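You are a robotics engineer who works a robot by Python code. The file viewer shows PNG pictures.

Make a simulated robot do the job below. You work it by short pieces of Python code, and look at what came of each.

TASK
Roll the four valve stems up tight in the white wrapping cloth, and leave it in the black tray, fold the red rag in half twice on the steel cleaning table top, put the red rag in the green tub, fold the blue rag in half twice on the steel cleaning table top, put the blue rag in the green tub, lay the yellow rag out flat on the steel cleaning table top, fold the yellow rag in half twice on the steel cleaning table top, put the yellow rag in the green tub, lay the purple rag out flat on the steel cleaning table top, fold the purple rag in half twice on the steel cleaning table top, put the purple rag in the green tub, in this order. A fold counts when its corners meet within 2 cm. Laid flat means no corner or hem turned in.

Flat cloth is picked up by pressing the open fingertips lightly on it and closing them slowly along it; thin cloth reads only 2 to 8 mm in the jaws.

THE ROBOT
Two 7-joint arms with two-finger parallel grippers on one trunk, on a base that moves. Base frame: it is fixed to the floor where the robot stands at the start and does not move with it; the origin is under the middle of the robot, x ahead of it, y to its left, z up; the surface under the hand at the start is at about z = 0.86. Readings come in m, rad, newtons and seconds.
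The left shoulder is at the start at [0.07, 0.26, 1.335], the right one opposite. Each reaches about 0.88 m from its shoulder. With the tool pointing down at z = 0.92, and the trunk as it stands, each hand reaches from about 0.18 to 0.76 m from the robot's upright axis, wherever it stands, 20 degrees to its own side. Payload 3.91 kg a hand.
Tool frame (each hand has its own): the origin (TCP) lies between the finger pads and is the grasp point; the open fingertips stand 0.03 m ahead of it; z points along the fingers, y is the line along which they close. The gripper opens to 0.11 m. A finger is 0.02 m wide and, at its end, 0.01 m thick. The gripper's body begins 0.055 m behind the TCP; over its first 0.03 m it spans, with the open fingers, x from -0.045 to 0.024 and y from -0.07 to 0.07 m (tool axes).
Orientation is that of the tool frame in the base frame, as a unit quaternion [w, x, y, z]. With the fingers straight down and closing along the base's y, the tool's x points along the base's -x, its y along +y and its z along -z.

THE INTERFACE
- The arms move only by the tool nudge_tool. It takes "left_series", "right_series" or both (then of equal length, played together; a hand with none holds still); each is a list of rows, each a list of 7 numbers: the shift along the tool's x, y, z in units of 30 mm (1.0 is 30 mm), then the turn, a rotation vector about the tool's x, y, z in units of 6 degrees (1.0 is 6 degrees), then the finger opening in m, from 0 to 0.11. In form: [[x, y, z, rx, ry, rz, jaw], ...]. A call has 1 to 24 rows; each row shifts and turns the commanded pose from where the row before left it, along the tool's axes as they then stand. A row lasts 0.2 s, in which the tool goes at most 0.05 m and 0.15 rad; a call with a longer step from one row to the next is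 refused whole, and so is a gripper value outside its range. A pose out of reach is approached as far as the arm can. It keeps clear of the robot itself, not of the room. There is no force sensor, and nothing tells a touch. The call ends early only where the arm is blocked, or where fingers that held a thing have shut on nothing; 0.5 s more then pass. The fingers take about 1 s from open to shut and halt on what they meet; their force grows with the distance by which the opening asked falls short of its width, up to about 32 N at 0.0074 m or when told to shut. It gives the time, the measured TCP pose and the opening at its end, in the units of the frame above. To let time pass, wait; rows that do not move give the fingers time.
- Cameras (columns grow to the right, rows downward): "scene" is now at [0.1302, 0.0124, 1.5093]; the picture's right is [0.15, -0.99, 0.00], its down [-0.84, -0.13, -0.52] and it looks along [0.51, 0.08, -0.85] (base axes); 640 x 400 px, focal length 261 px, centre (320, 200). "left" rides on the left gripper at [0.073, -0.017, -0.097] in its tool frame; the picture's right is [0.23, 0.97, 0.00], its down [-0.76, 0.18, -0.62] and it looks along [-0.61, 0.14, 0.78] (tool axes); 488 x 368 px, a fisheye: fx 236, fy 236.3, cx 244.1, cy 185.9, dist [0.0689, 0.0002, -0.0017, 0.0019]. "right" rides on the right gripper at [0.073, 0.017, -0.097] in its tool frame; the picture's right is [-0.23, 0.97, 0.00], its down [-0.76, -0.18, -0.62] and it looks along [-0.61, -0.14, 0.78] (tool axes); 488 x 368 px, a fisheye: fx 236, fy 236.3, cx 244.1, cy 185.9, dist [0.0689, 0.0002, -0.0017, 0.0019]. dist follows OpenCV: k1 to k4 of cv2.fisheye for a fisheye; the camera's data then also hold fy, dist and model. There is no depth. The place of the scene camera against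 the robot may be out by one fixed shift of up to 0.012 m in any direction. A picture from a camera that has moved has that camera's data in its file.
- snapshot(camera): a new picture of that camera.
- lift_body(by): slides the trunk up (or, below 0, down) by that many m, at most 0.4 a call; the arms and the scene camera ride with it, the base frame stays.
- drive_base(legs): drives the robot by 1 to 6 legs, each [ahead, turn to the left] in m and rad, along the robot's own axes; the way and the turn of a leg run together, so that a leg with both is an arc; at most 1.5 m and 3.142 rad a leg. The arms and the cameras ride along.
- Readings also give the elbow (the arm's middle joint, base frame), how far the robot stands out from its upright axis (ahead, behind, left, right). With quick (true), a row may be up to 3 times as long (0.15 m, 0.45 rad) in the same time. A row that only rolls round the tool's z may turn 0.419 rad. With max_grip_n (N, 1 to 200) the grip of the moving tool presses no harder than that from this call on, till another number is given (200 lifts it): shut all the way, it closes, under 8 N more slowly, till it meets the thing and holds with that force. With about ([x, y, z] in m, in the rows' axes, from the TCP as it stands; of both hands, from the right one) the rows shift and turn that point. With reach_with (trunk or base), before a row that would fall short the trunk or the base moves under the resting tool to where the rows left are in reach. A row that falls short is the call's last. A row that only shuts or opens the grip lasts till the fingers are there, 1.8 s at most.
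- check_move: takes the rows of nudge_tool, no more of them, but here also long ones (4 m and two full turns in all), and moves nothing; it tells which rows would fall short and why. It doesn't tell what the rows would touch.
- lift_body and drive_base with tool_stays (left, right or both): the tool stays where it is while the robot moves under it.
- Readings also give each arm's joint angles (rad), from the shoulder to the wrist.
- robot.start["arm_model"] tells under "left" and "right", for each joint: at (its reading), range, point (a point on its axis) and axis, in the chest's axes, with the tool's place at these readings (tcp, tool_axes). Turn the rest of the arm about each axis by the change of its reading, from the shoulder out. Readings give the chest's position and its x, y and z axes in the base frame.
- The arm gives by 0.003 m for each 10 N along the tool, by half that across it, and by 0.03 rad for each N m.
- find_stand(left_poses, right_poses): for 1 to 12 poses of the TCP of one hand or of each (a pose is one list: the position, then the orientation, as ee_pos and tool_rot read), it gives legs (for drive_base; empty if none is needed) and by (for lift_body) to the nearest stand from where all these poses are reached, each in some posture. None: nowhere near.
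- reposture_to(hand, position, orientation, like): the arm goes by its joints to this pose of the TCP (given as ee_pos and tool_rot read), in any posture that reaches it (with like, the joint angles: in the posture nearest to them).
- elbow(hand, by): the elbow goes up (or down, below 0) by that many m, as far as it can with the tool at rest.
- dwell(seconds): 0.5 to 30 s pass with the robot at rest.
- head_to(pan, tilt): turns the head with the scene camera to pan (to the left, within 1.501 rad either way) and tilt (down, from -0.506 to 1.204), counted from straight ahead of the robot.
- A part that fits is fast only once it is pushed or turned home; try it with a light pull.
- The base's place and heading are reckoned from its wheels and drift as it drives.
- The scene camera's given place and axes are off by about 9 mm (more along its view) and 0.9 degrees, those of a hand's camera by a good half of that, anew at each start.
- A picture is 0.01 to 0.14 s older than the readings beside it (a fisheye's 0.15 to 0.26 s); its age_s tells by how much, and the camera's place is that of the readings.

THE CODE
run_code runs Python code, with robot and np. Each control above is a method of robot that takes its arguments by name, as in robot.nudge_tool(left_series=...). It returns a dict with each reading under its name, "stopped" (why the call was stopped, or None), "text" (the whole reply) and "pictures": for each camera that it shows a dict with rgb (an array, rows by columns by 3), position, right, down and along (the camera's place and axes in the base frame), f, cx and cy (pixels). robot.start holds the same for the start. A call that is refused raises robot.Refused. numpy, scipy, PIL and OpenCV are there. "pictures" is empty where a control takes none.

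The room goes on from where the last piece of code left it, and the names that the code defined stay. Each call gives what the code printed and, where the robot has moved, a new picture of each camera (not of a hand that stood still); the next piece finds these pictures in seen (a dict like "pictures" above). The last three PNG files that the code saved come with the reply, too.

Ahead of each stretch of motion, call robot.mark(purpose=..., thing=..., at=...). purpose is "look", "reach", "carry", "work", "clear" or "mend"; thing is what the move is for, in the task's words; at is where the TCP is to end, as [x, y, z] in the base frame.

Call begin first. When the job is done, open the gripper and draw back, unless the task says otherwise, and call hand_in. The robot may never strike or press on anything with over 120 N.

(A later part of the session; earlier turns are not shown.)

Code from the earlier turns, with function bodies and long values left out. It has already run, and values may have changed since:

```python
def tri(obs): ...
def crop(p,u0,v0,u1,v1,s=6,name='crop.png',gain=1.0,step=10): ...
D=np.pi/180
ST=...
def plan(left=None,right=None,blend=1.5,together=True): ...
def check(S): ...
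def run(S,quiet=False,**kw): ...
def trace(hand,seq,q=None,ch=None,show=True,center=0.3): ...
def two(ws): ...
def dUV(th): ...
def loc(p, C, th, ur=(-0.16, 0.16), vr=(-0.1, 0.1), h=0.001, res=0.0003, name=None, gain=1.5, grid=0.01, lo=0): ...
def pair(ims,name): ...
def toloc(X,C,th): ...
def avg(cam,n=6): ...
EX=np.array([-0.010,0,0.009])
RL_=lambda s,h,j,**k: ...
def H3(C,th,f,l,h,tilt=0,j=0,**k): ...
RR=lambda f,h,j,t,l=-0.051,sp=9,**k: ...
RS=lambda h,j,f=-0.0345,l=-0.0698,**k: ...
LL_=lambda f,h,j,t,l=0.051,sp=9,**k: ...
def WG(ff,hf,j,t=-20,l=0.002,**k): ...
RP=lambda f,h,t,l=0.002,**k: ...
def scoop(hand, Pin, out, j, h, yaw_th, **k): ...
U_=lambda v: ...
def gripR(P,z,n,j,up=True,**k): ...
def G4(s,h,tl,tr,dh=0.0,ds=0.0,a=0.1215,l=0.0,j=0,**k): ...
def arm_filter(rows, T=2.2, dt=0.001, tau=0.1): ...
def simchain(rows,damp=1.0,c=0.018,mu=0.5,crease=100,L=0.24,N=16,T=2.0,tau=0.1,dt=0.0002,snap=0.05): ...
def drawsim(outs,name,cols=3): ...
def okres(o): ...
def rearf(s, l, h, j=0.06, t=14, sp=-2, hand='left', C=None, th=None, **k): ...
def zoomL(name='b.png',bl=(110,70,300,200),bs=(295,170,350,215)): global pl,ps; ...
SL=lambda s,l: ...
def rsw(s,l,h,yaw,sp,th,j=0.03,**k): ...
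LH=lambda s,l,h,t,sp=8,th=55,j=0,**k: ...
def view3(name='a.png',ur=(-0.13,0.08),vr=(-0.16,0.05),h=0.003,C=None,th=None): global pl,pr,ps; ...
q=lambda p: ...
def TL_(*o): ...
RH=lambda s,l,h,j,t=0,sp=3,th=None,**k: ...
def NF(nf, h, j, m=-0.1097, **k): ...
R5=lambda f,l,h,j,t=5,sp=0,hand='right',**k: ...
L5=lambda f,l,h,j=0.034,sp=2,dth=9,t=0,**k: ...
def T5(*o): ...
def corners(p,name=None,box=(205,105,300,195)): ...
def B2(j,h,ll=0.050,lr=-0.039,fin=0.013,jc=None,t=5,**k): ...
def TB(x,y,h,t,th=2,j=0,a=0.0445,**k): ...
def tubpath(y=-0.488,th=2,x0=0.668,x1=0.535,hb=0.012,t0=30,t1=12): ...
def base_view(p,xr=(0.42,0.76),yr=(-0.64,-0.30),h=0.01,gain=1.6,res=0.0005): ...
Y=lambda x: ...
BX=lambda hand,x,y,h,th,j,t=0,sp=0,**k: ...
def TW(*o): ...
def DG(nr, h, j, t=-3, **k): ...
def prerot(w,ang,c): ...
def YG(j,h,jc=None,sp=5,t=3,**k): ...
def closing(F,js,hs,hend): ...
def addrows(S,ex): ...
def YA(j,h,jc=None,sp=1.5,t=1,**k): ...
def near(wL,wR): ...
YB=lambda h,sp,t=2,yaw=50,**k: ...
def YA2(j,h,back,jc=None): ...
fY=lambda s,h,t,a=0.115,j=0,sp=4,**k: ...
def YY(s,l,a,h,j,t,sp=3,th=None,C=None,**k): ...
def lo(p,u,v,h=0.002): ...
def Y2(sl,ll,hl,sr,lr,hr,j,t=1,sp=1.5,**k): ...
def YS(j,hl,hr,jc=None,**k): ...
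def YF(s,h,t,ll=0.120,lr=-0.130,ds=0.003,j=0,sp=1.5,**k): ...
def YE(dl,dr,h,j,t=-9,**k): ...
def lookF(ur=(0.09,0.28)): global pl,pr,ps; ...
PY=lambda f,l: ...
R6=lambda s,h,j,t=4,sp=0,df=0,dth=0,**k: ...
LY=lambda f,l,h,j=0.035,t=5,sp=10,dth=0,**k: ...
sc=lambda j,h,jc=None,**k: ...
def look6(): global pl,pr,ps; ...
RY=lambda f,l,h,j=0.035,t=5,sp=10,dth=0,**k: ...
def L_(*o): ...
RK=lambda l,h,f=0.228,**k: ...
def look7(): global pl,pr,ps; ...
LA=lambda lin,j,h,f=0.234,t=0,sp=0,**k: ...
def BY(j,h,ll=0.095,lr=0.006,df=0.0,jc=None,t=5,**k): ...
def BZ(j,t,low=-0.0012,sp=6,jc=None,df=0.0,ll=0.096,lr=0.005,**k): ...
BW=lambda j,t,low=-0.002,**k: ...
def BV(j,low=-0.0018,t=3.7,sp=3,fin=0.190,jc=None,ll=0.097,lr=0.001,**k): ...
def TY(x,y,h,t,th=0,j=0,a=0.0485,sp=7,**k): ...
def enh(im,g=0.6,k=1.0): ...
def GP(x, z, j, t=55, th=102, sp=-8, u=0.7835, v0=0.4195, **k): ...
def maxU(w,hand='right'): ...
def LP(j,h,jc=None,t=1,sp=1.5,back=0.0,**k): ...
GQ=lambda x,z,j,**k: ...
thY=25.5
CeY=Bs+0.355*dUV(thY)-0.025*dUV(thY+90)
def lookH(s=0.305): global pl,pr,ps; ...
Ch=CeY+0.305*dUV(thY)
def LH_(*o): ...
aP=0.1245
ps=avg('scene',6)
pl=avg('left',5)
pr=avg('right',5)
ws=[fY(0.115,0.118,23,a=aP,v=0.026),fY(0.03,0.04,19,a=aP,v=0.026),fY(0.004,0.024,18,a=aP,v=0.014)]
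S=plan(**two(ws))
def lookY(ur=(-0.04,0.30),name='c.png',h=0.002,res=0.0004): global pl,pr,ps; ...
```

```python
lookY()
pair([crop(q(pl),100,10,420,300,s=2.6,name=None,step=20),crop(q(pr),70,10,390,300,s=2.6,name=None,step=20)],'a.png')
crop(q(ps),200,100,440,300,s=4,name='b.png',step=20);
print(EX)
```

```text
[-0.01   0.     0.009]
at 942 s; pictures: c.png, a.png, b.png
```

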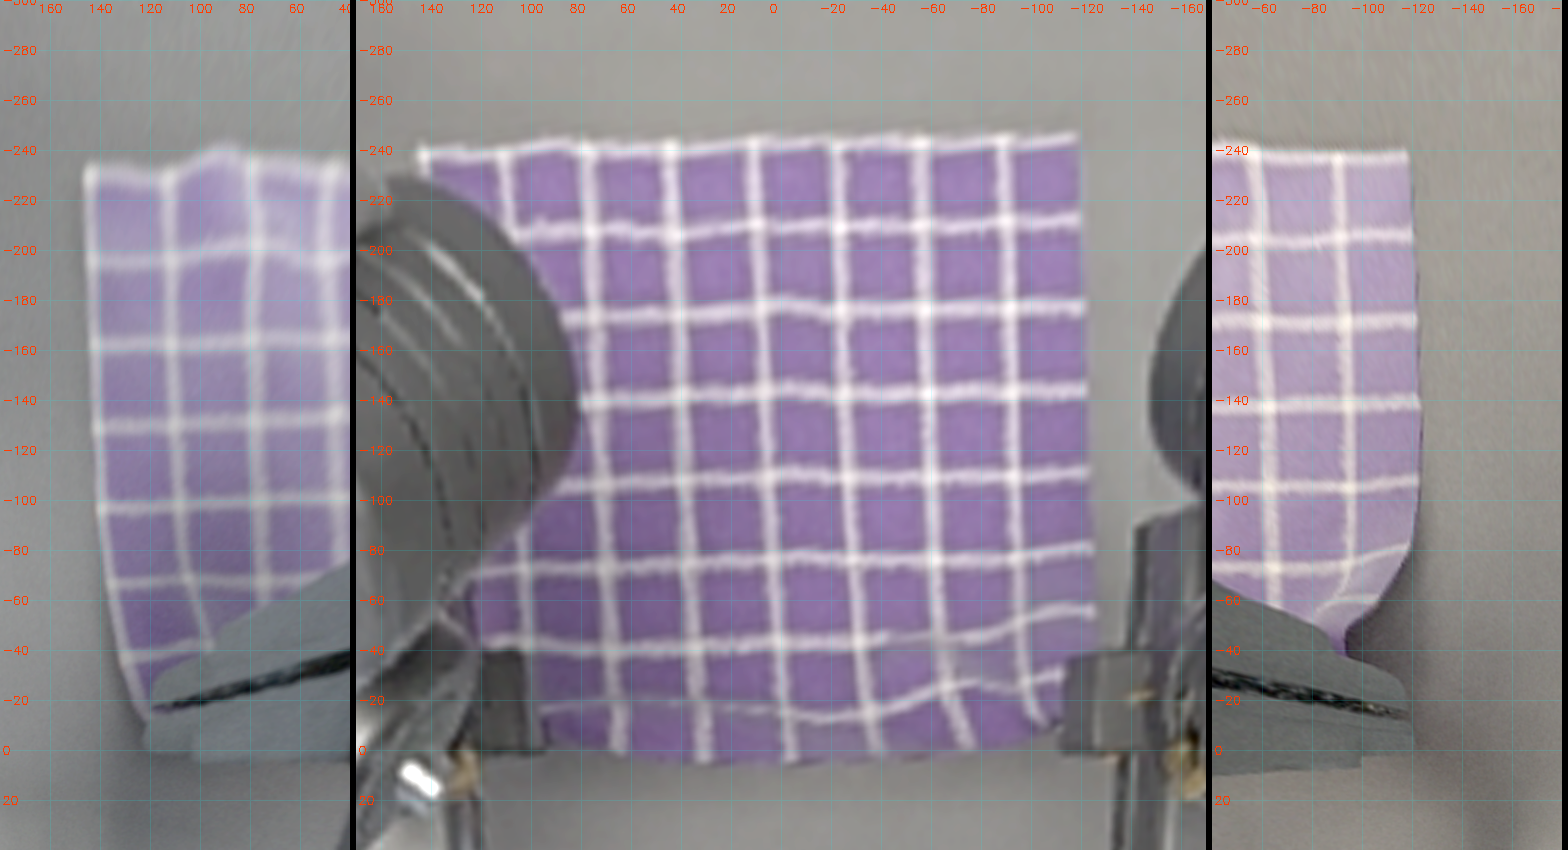

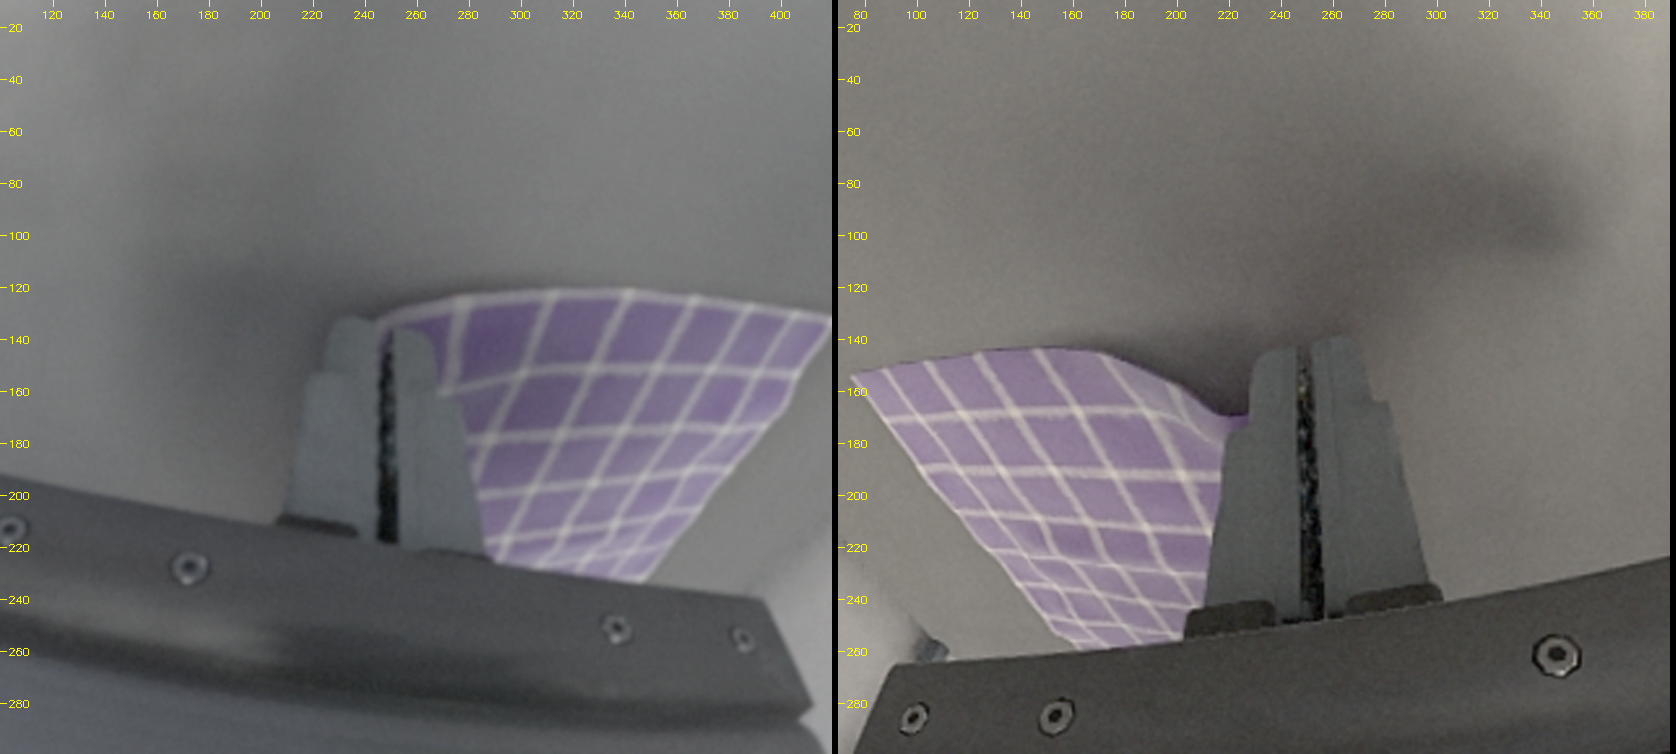

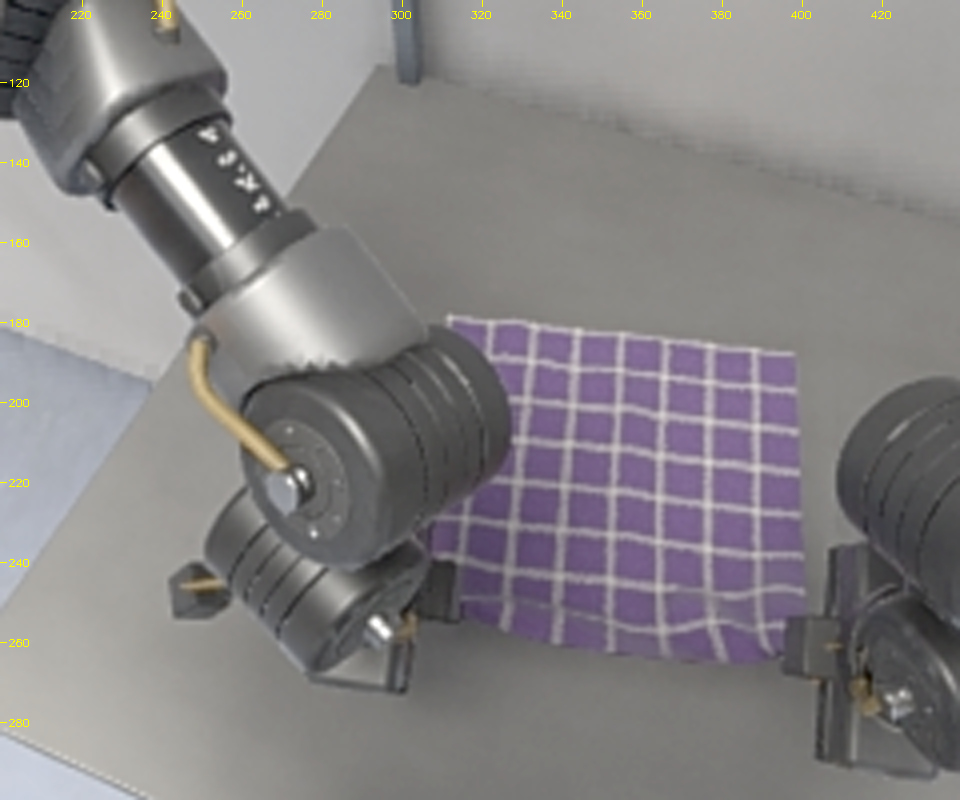

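```python
g=YY(0.000,0.002,0.1255,0.012,0,13)
robot.mark(purpose='work',thing='purple rag',at=[float(x) for x in YY(-0.003,0.003,0.127,0.0035,0,8)[1]['p']])
for w in g: w['v']=0.012
S=plan(**two([g]));print(len(S['left']));run(S)
lookY(ur=(-0.05,0.14),res=0.0004)
pair([crop(q(pl),160,70,380,260,s=3.6,name=None,step=20),crop(q(pr),110,70,330,260,s=3.6,name=None,step=20)],'a.png')
crop(q(ps),290,215,420,290,s=10,name='b.png',step=10);
```

```text
3
left p=[0.3362 0.4753 0.9017] err_mm=[ 0.5 -0.1 -0.5] rot_err=0.004 gap=0.0024 q=[ 1.43  0.1  -2.2   2.18 -1.16 -0.7   2.04]
right p=[0.4449 0.2464 0.9029] err_mm=[-0.2  0.4  0.7] rot_err=0.002 gap=0.0017 q=[ 1.39  0.28 -2.15  2.25 -1.2  -0.75  1.94]
t=943.2 stopped=None chest=[0.0658, 0.2311, 1.3337]
at 943 s; pictures: scene, right, left, c.png, a.png, b.png
```

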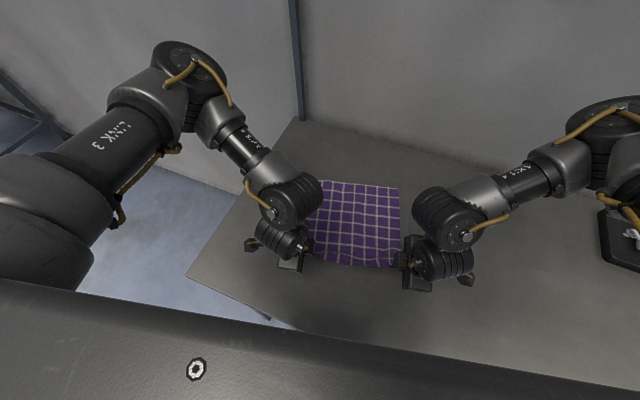

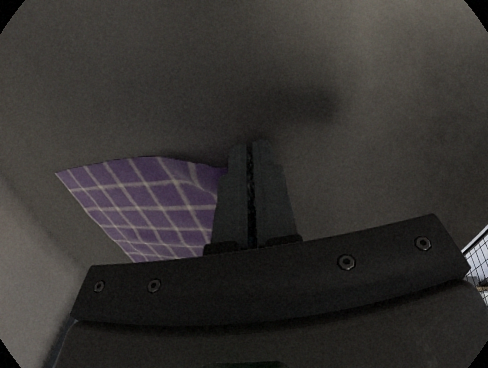

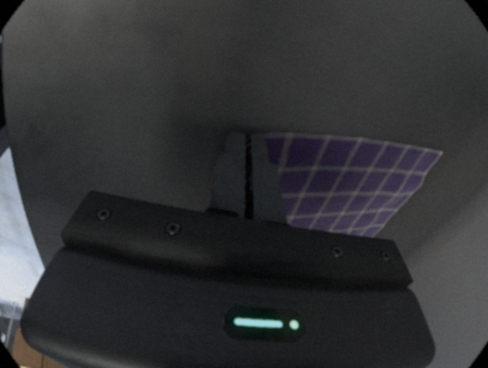

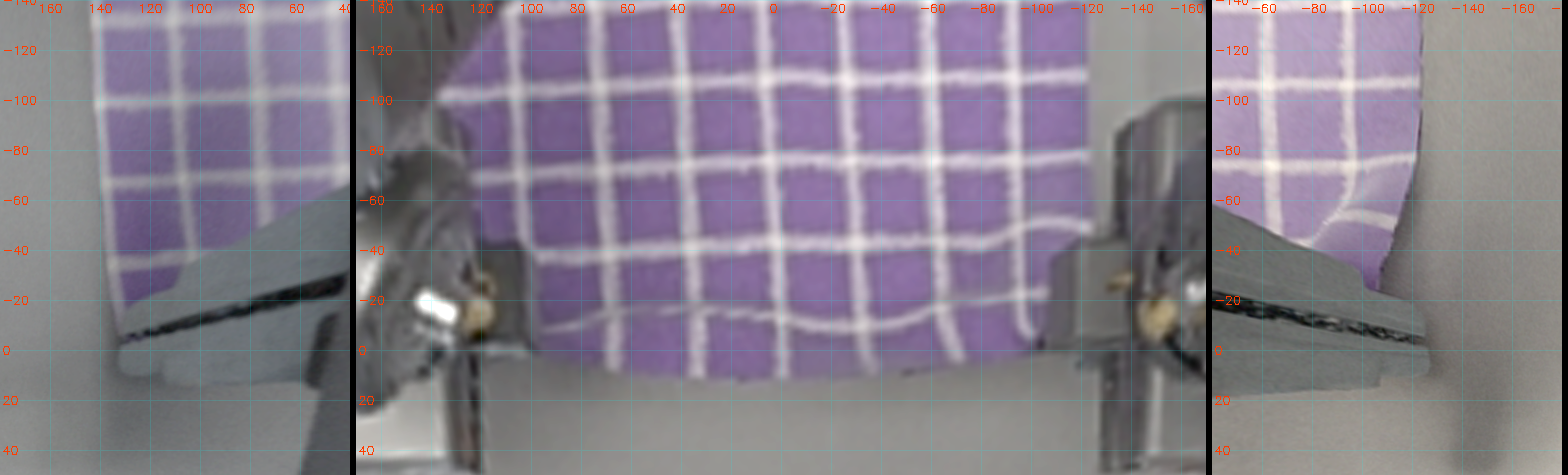

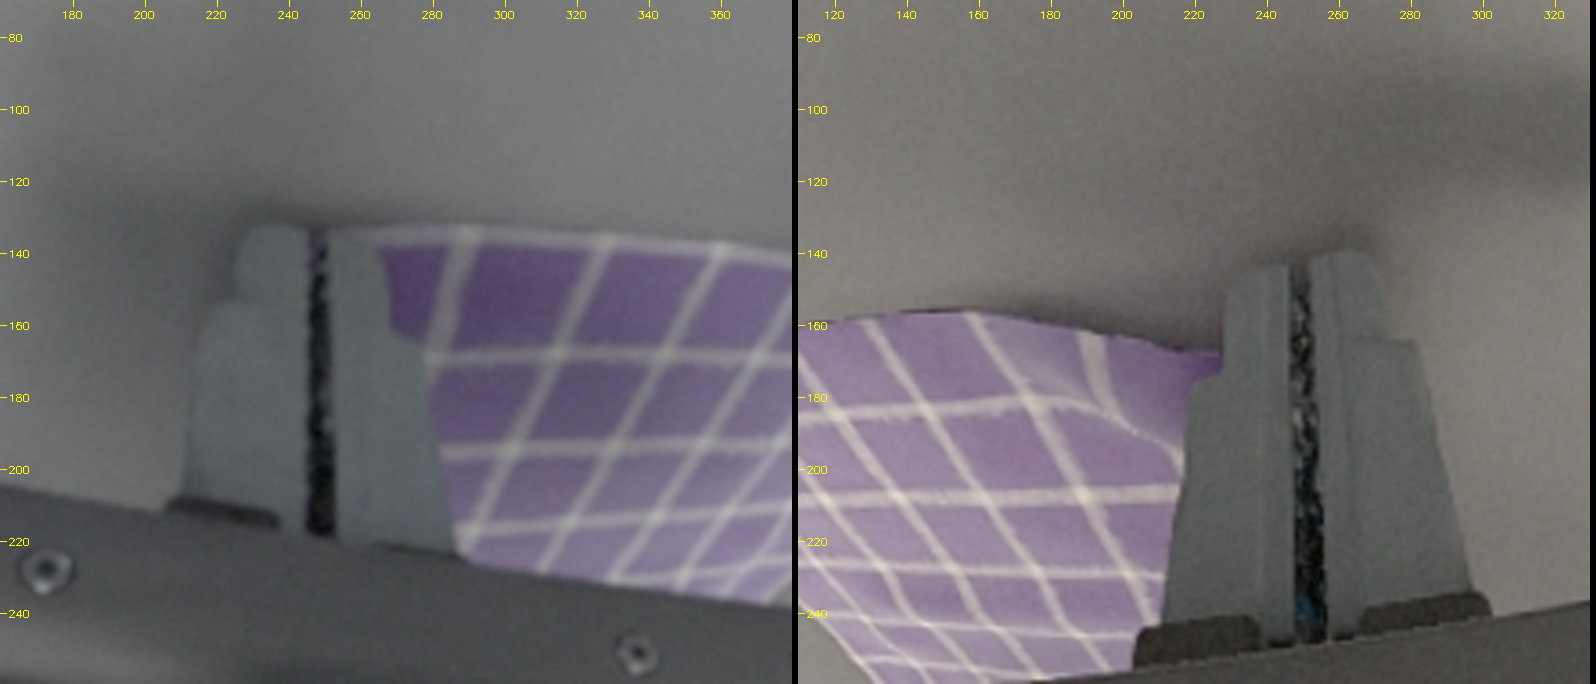

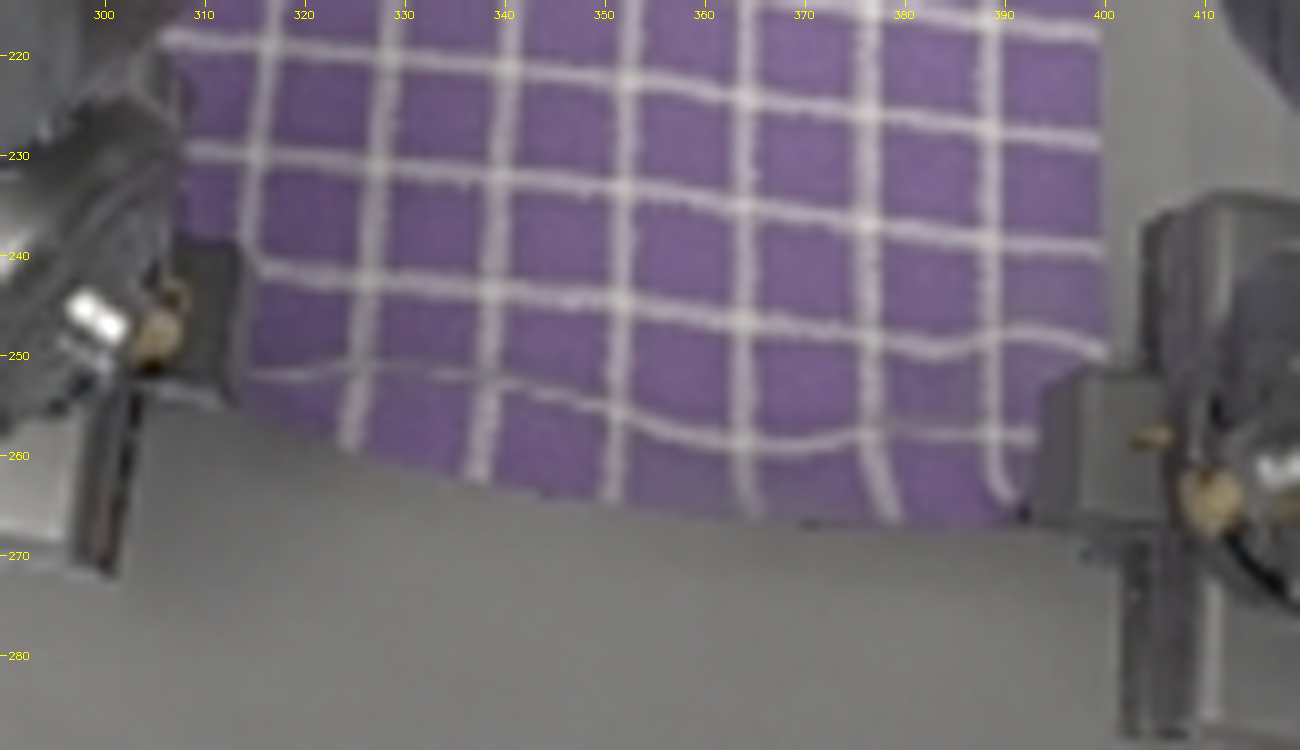

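```python
g=[Y2(-0.002,0.128,0.008,-0.007,-0.126,0.008,0,t=10,sp=3,v=0.012),Y2(-0.003,0.1285,0.0035,-0.011,-0.1275,0.0035,0,t=8,sp=3,v=0.012)]
S=plan(**two(g));print(len(S['left']));run(S)
lookY(ur=(-0.05,0.14),res=0.0004)
pair([crop(q(pl),160,70,380,260,s=3.6,name=None,step=20),crop(q(pr),110,70,330,260,s=3.6,name=None,step=20)],'a.png')
crop(q(ps),290,215,420,290,s=10,name='b.png',step=10);
```

```text
3
left p=[0.3349 0.4758 0.895 ] err_mm=[-0.  -0.3  0.8] rot_err=0.004 gap=0.0024 q=[ 1.41  0.16 -2.17  2.13 -1.09 -0.6   1.9 ]
right p=[0.4391 0.2388 0.8949] err_mm=[-0.2  0.1  0.7] rot_err=0.002 gap=0.0017 q=[ 1.37  0.32 -2.14  2.22 -1.13 -0.67  1.83]
t=944.3 stopped=None chest=[0.0659, 0.2309, 1.3367]
at 944 s; pictures: scene, right, left, c.png, a.png, b.png
```

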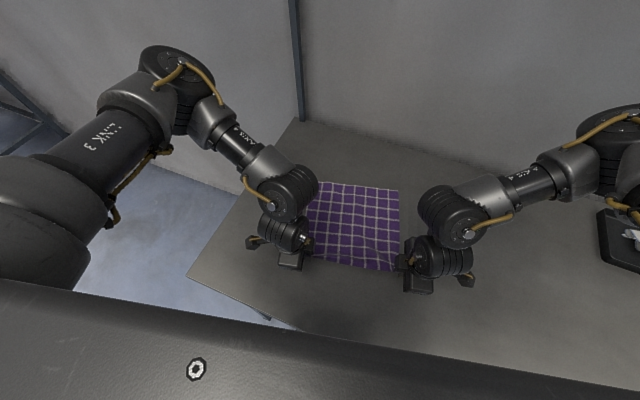

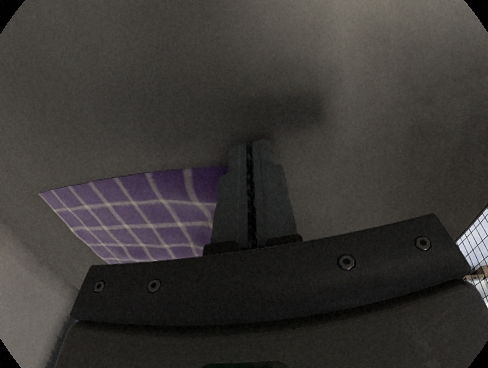

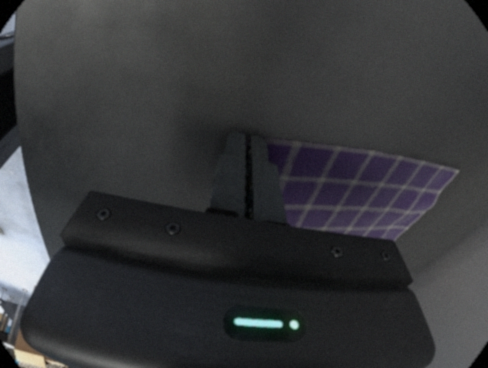

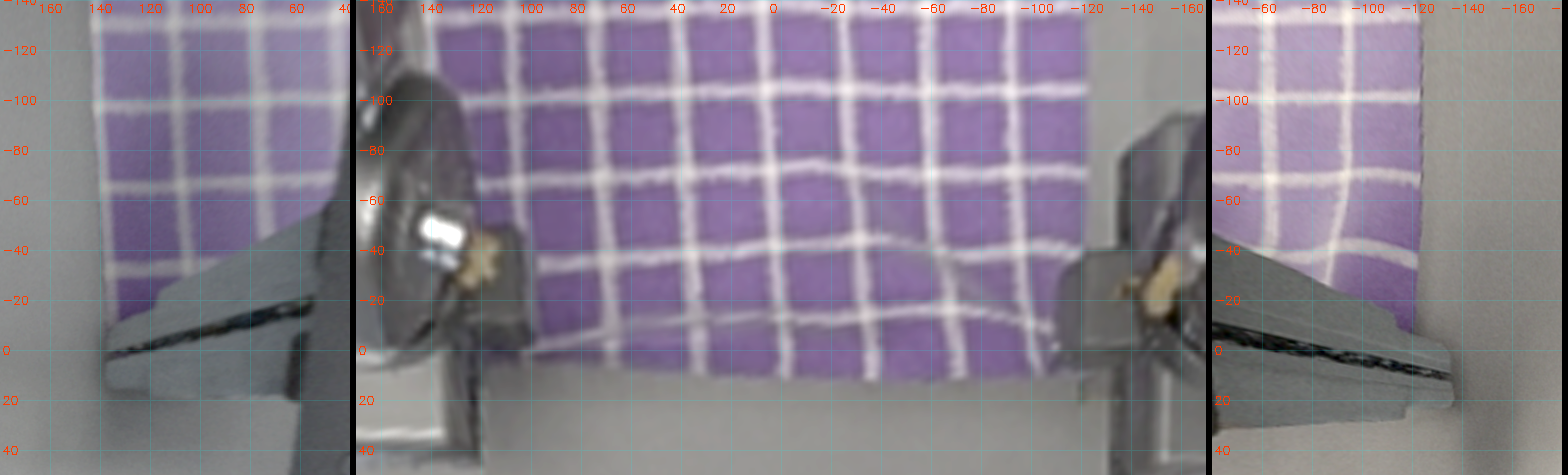

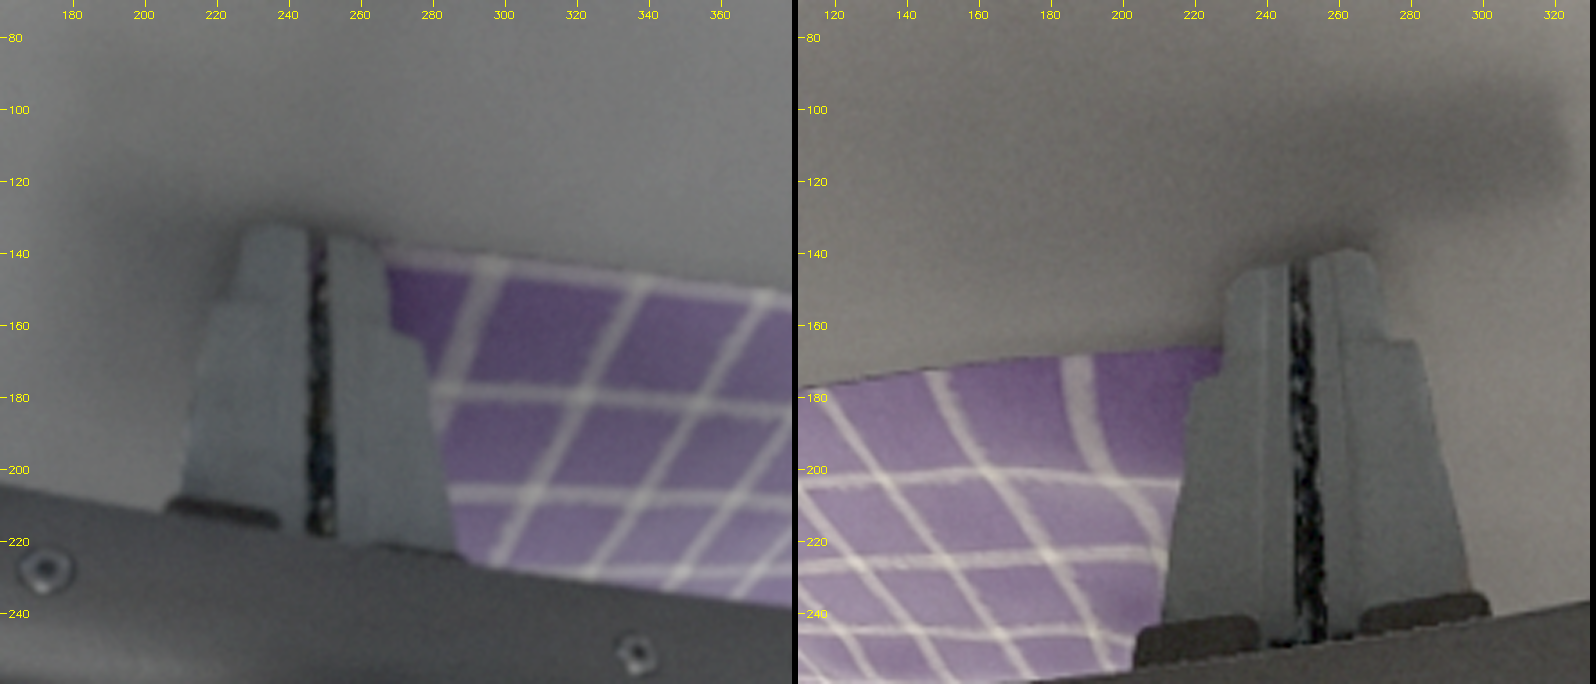

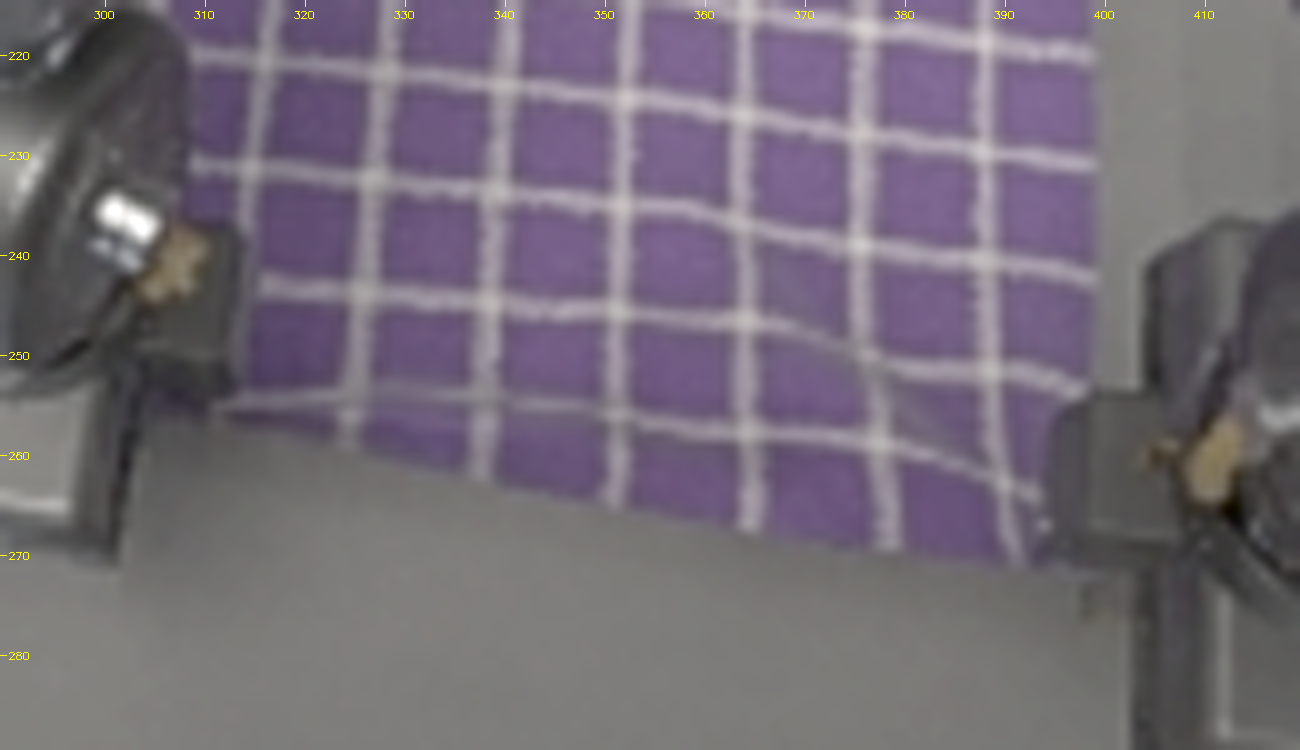

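```python
def rel(ds,h,j,t): return Y2(-0.003+ds,0.1285,h,-0.011+ds,-0.1275,h,j,t=t,sp=3,n=1)
g=[rel(-0.001,0.004,0.008,8),rel(-0.004,0.0045,0.016,7),rel(-0.007,0.006,0.024,6),rel(-0.010,0.009,0.032,5),rel(-0.011,0.016,0.036,4),rel(-0.011,0.028,0.036,3),rel(-0.011,0.040,0.036,2)]
robot.mark(purpose='clear',thing='purple rag',at=[float(x) for x in g[-1][1]['p']])
S={'left':[],'right':[]};addrows(S,g);run(S)
r=robot.dwell(seconds=1.0);ST['rd']=r
lookY(ur=(-0.06,0.27),res=0.0004)
pair([crop(q(pl),160,70,460,260,s=2.7,name=None,step=20),crop(q(pr),30,70,330,260,s=2.7,name=None,step=20)],'a.png')
crop(q(ps),290,170,420,290,s=8,name='b.png',step=10);
```

```text
left p=[0.3276 0.4721 0.9309] err_mm=[-0.2 -0.6 -0. ] rot_err=0.001 gap=0.0357 q=[ 1.5   0.18 -2.11  2.19 -1.1  -0.42  1.94]
right p=[0.4321 0.2357 0.9311] err_mm=[-0.   0.4  0.2] rot_err=0.005 gap=0.0364 q=[ 1.46  0.34 -2.09  2.28 -1.16 -0.48  1.88]
t=946.3 stopped=None chest=[0.0662, 0.231, 1.3353]
at 947 s; pictures: scene, right, left, c.png, a.png, b.png
```

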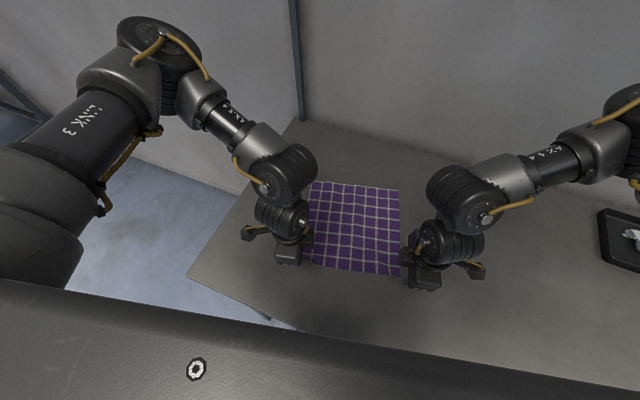

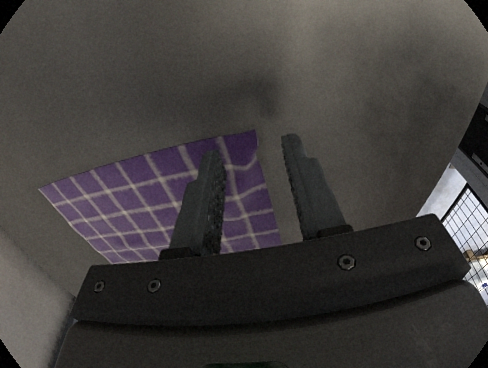

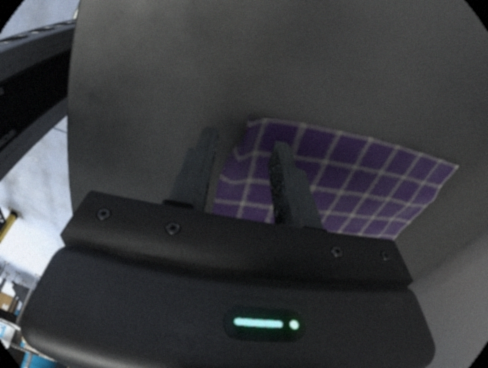

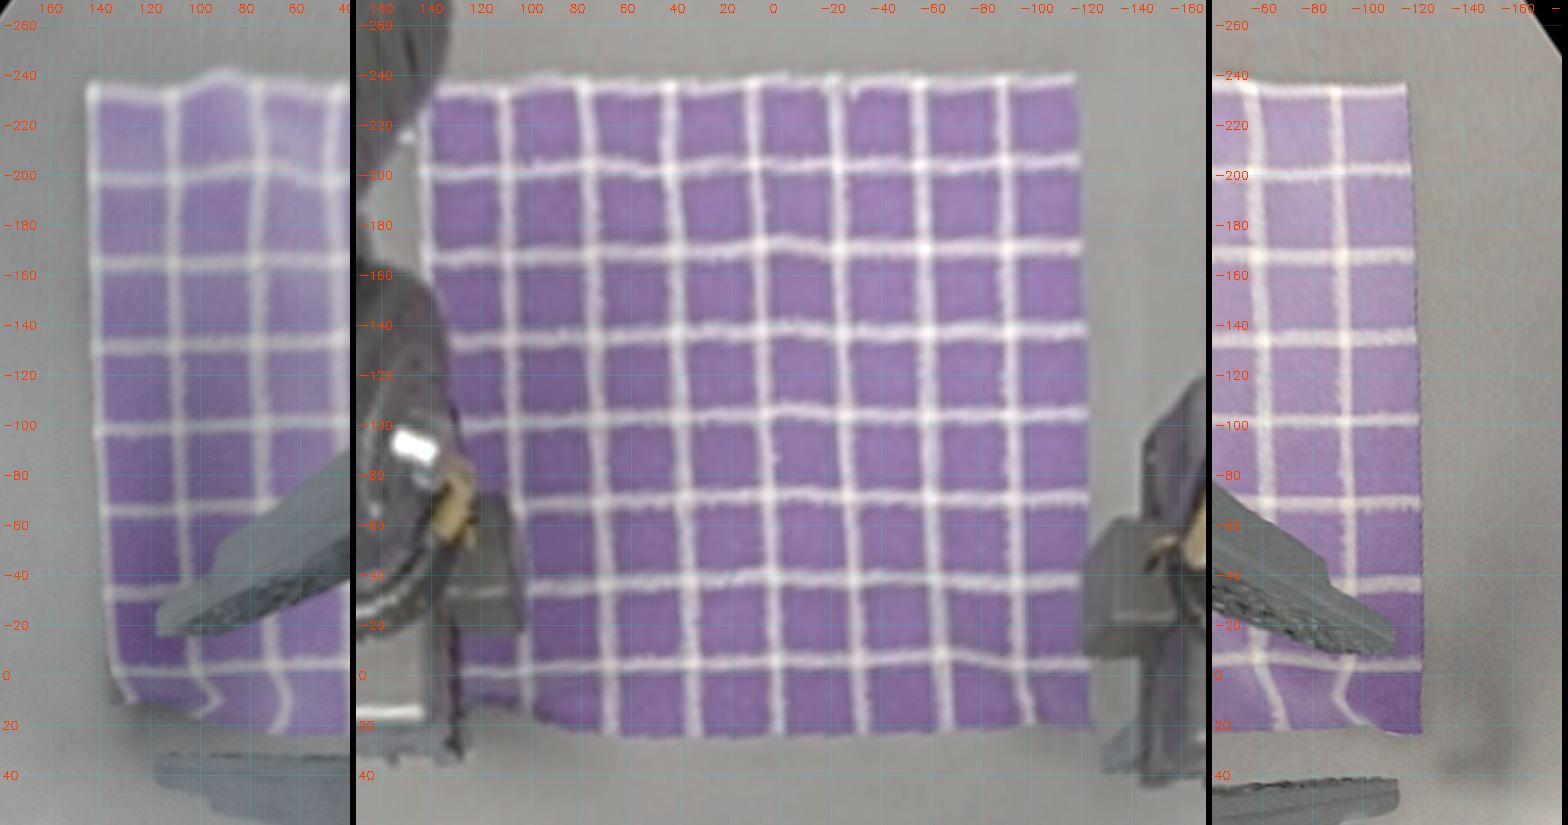

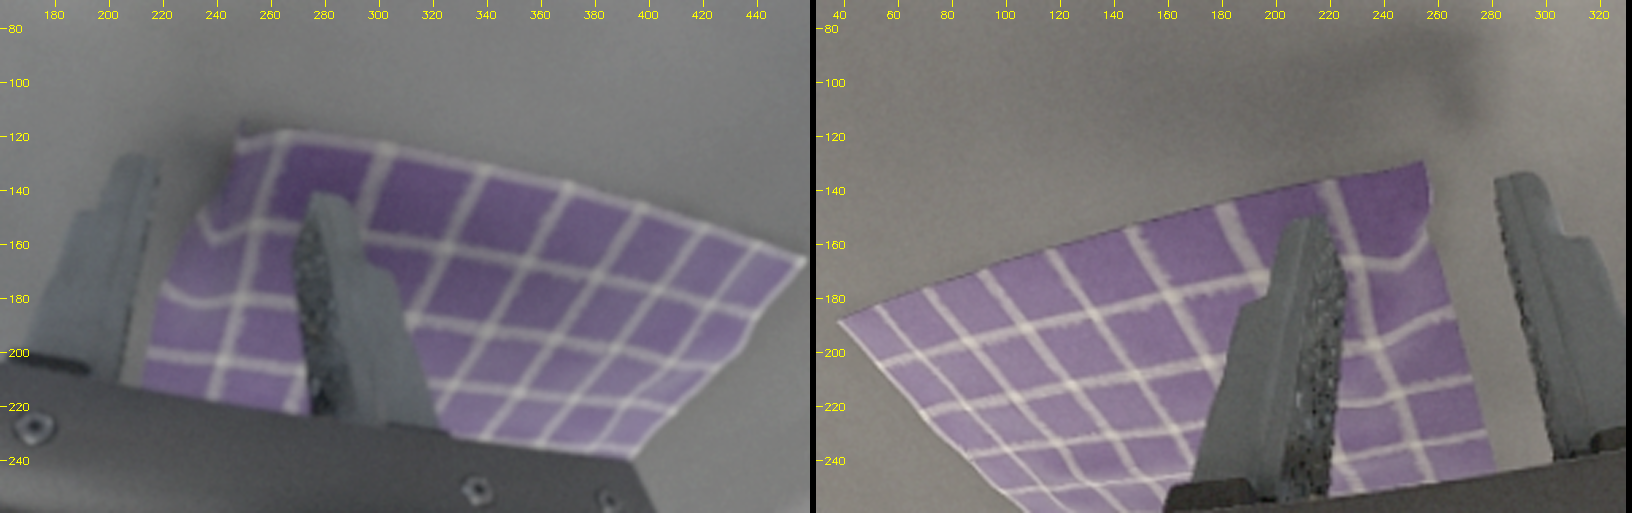

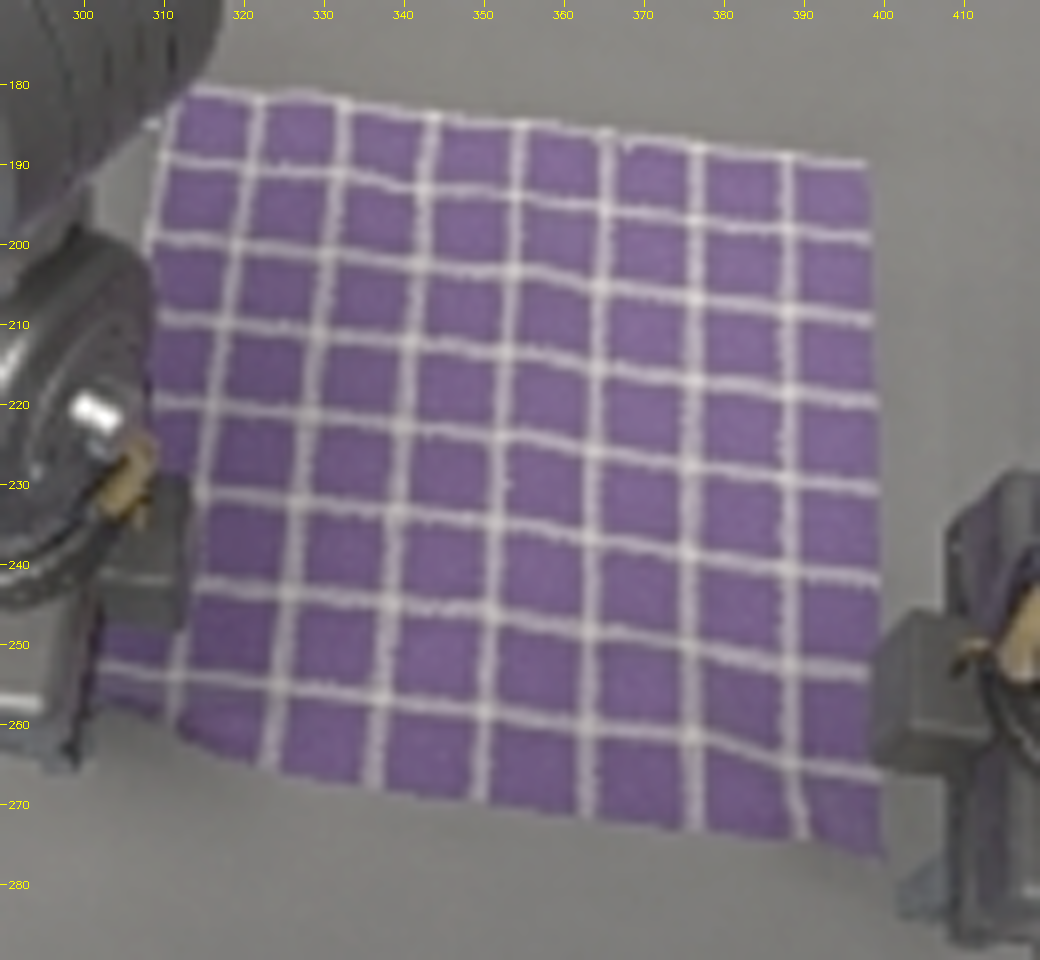

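```python
pl=avg('left',16);ps=avg('scene',10);pr=avg('right',8)
pair([crop(q(pl),205,100,285,205,s=9,name=None,gain=1.3),crop(q(ps),295,245,335,275,s=18,name=None,gain=1.2,step=5)],'a.png')
crop(q(pr),205,115,290,225,s=8,name='b.png',gain=1.2)
print(toloc(pl['position'],CeY,thY),toloc(ps['position'],CeY,thY),toloc(pr['position'],CeY,thY))
```

```text
[-0.0351  0.2098  0.1693] [-0.227   0.0392  0.6519] [-0.0391 -0.2058  0.1571]
at 947 s; pictures: a.png, b.png
```

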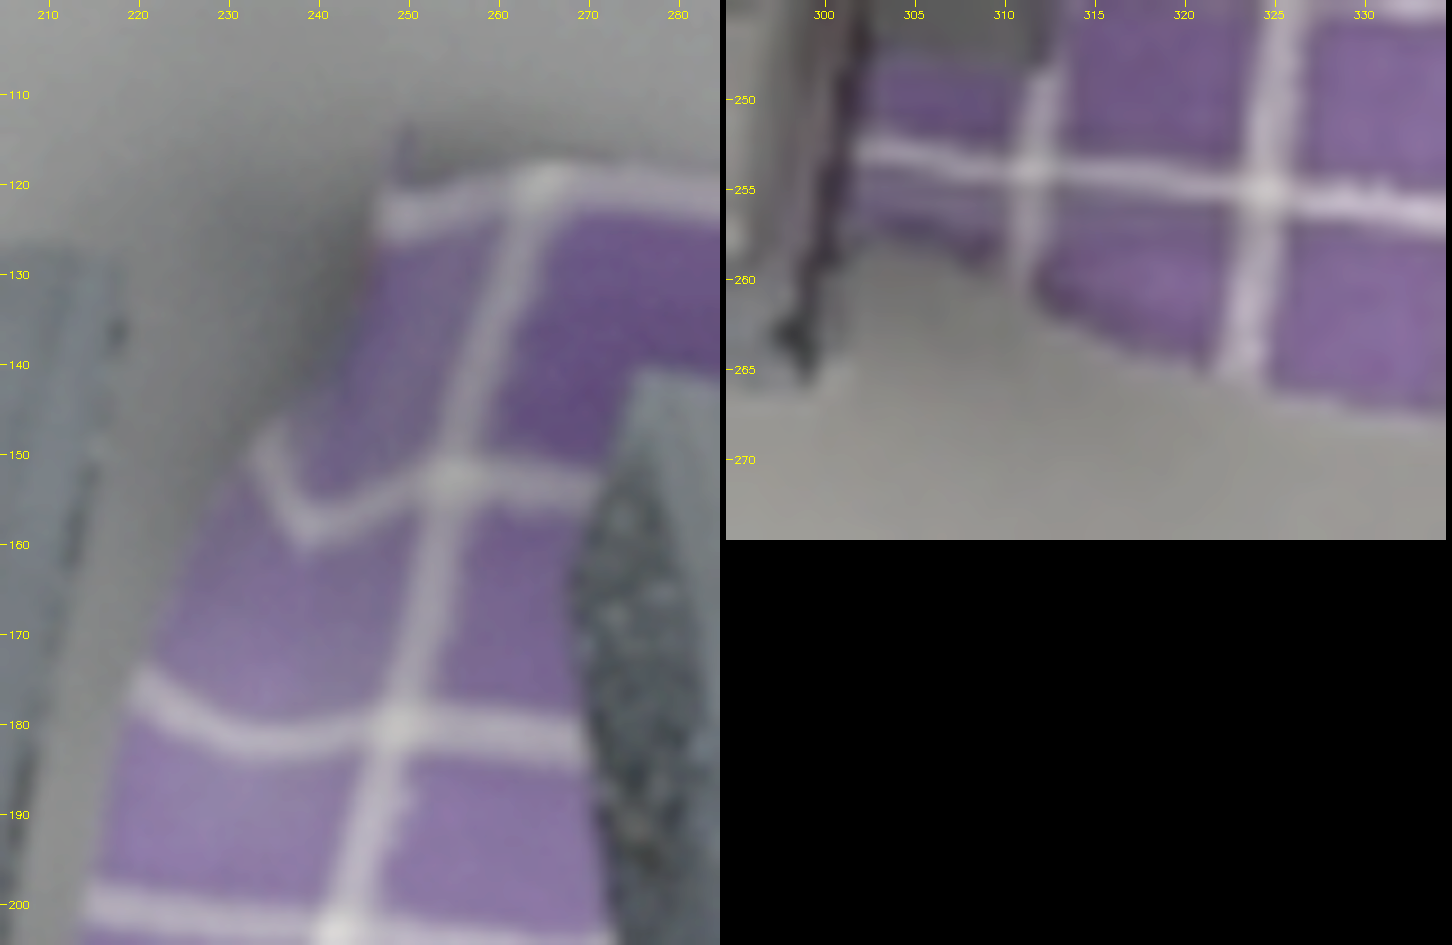

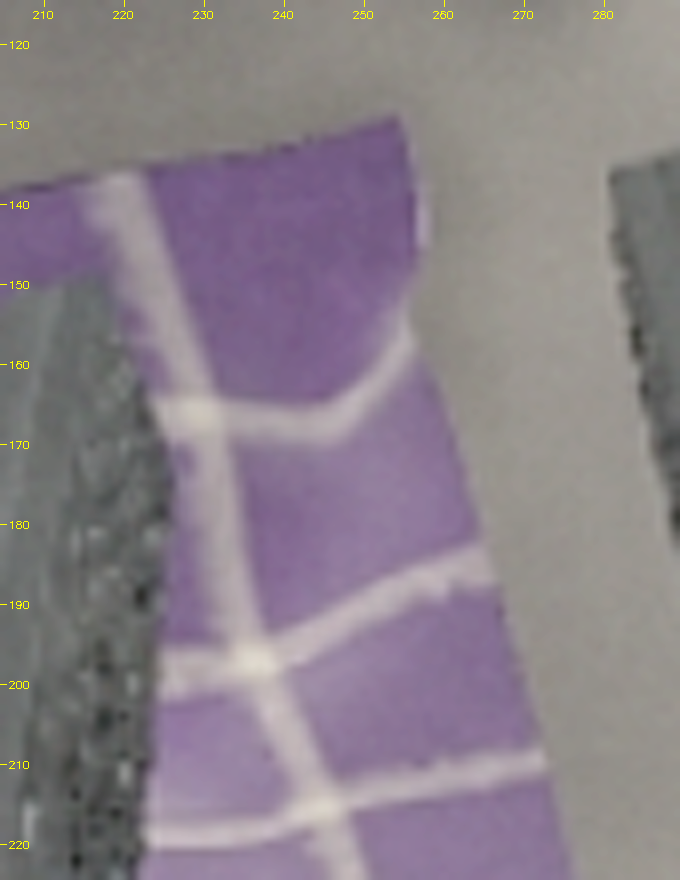

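```python
def LM(fin,low,j=0.036,t=-6,sp=1.5,l=0.127,**k):
    h=low+(j/2+0.007)*abs(np.sin(t*D))+0.01*np.sin(sp*D)
    return LY(fin-j/2,l,h,j,t=t,sp=sp,**k)
g=[LM(0.006,0.012,v=0.05),LM(0.006,-0.0003,v=0.02),LM(0.006,-0.0003,n=1),LM(0.022,-0.0003,v=0.018)]
robot.mark(purpose='mend',thing='purple rag',at=[float(x) for x in g[-1]['p']])
S=plan(left=g,blend=0.8);print(len(S['left']));tr=trace('left',S['left'],show=False);print(tr[:,-2:].max(0),tr[-1,:7].round(2))
run(S)
pl=avg('left',10);ps=avg('scene',8)
pair([crop(q(pl),180,90,340,230,s=6,name=None,gain=1.2),crop(q(ps),290,215,360,280,s=10,name=None,gain=1.2,step=10)],'a.png')
pair([loc(q(p),CeY,thY,ur=(-0.05,0.13),vr=(0.02,0.17),h=0.002,res=0.0003,gain=1.2) for p in (pl,ps)],'d.png')
```

```text
5
[0.1024 0.    ] [ 1.41  0.21 -2.07  1.95 -1.08 -0.24  1.68]
left p=[0.3487 0.4796 0.8943] err_mm=[-0.1 -0.6  0.9] rot_err=0.002 gap=0.0354 q=[ 1.43  0.2  -2.1   1.95 -1.05 -0.23  1.69]
t=948.7 stopped=None chest=[0.0658, 0.2311, 1.3354]
at 949 s; pictures: scene, left, a.png, d.png
```

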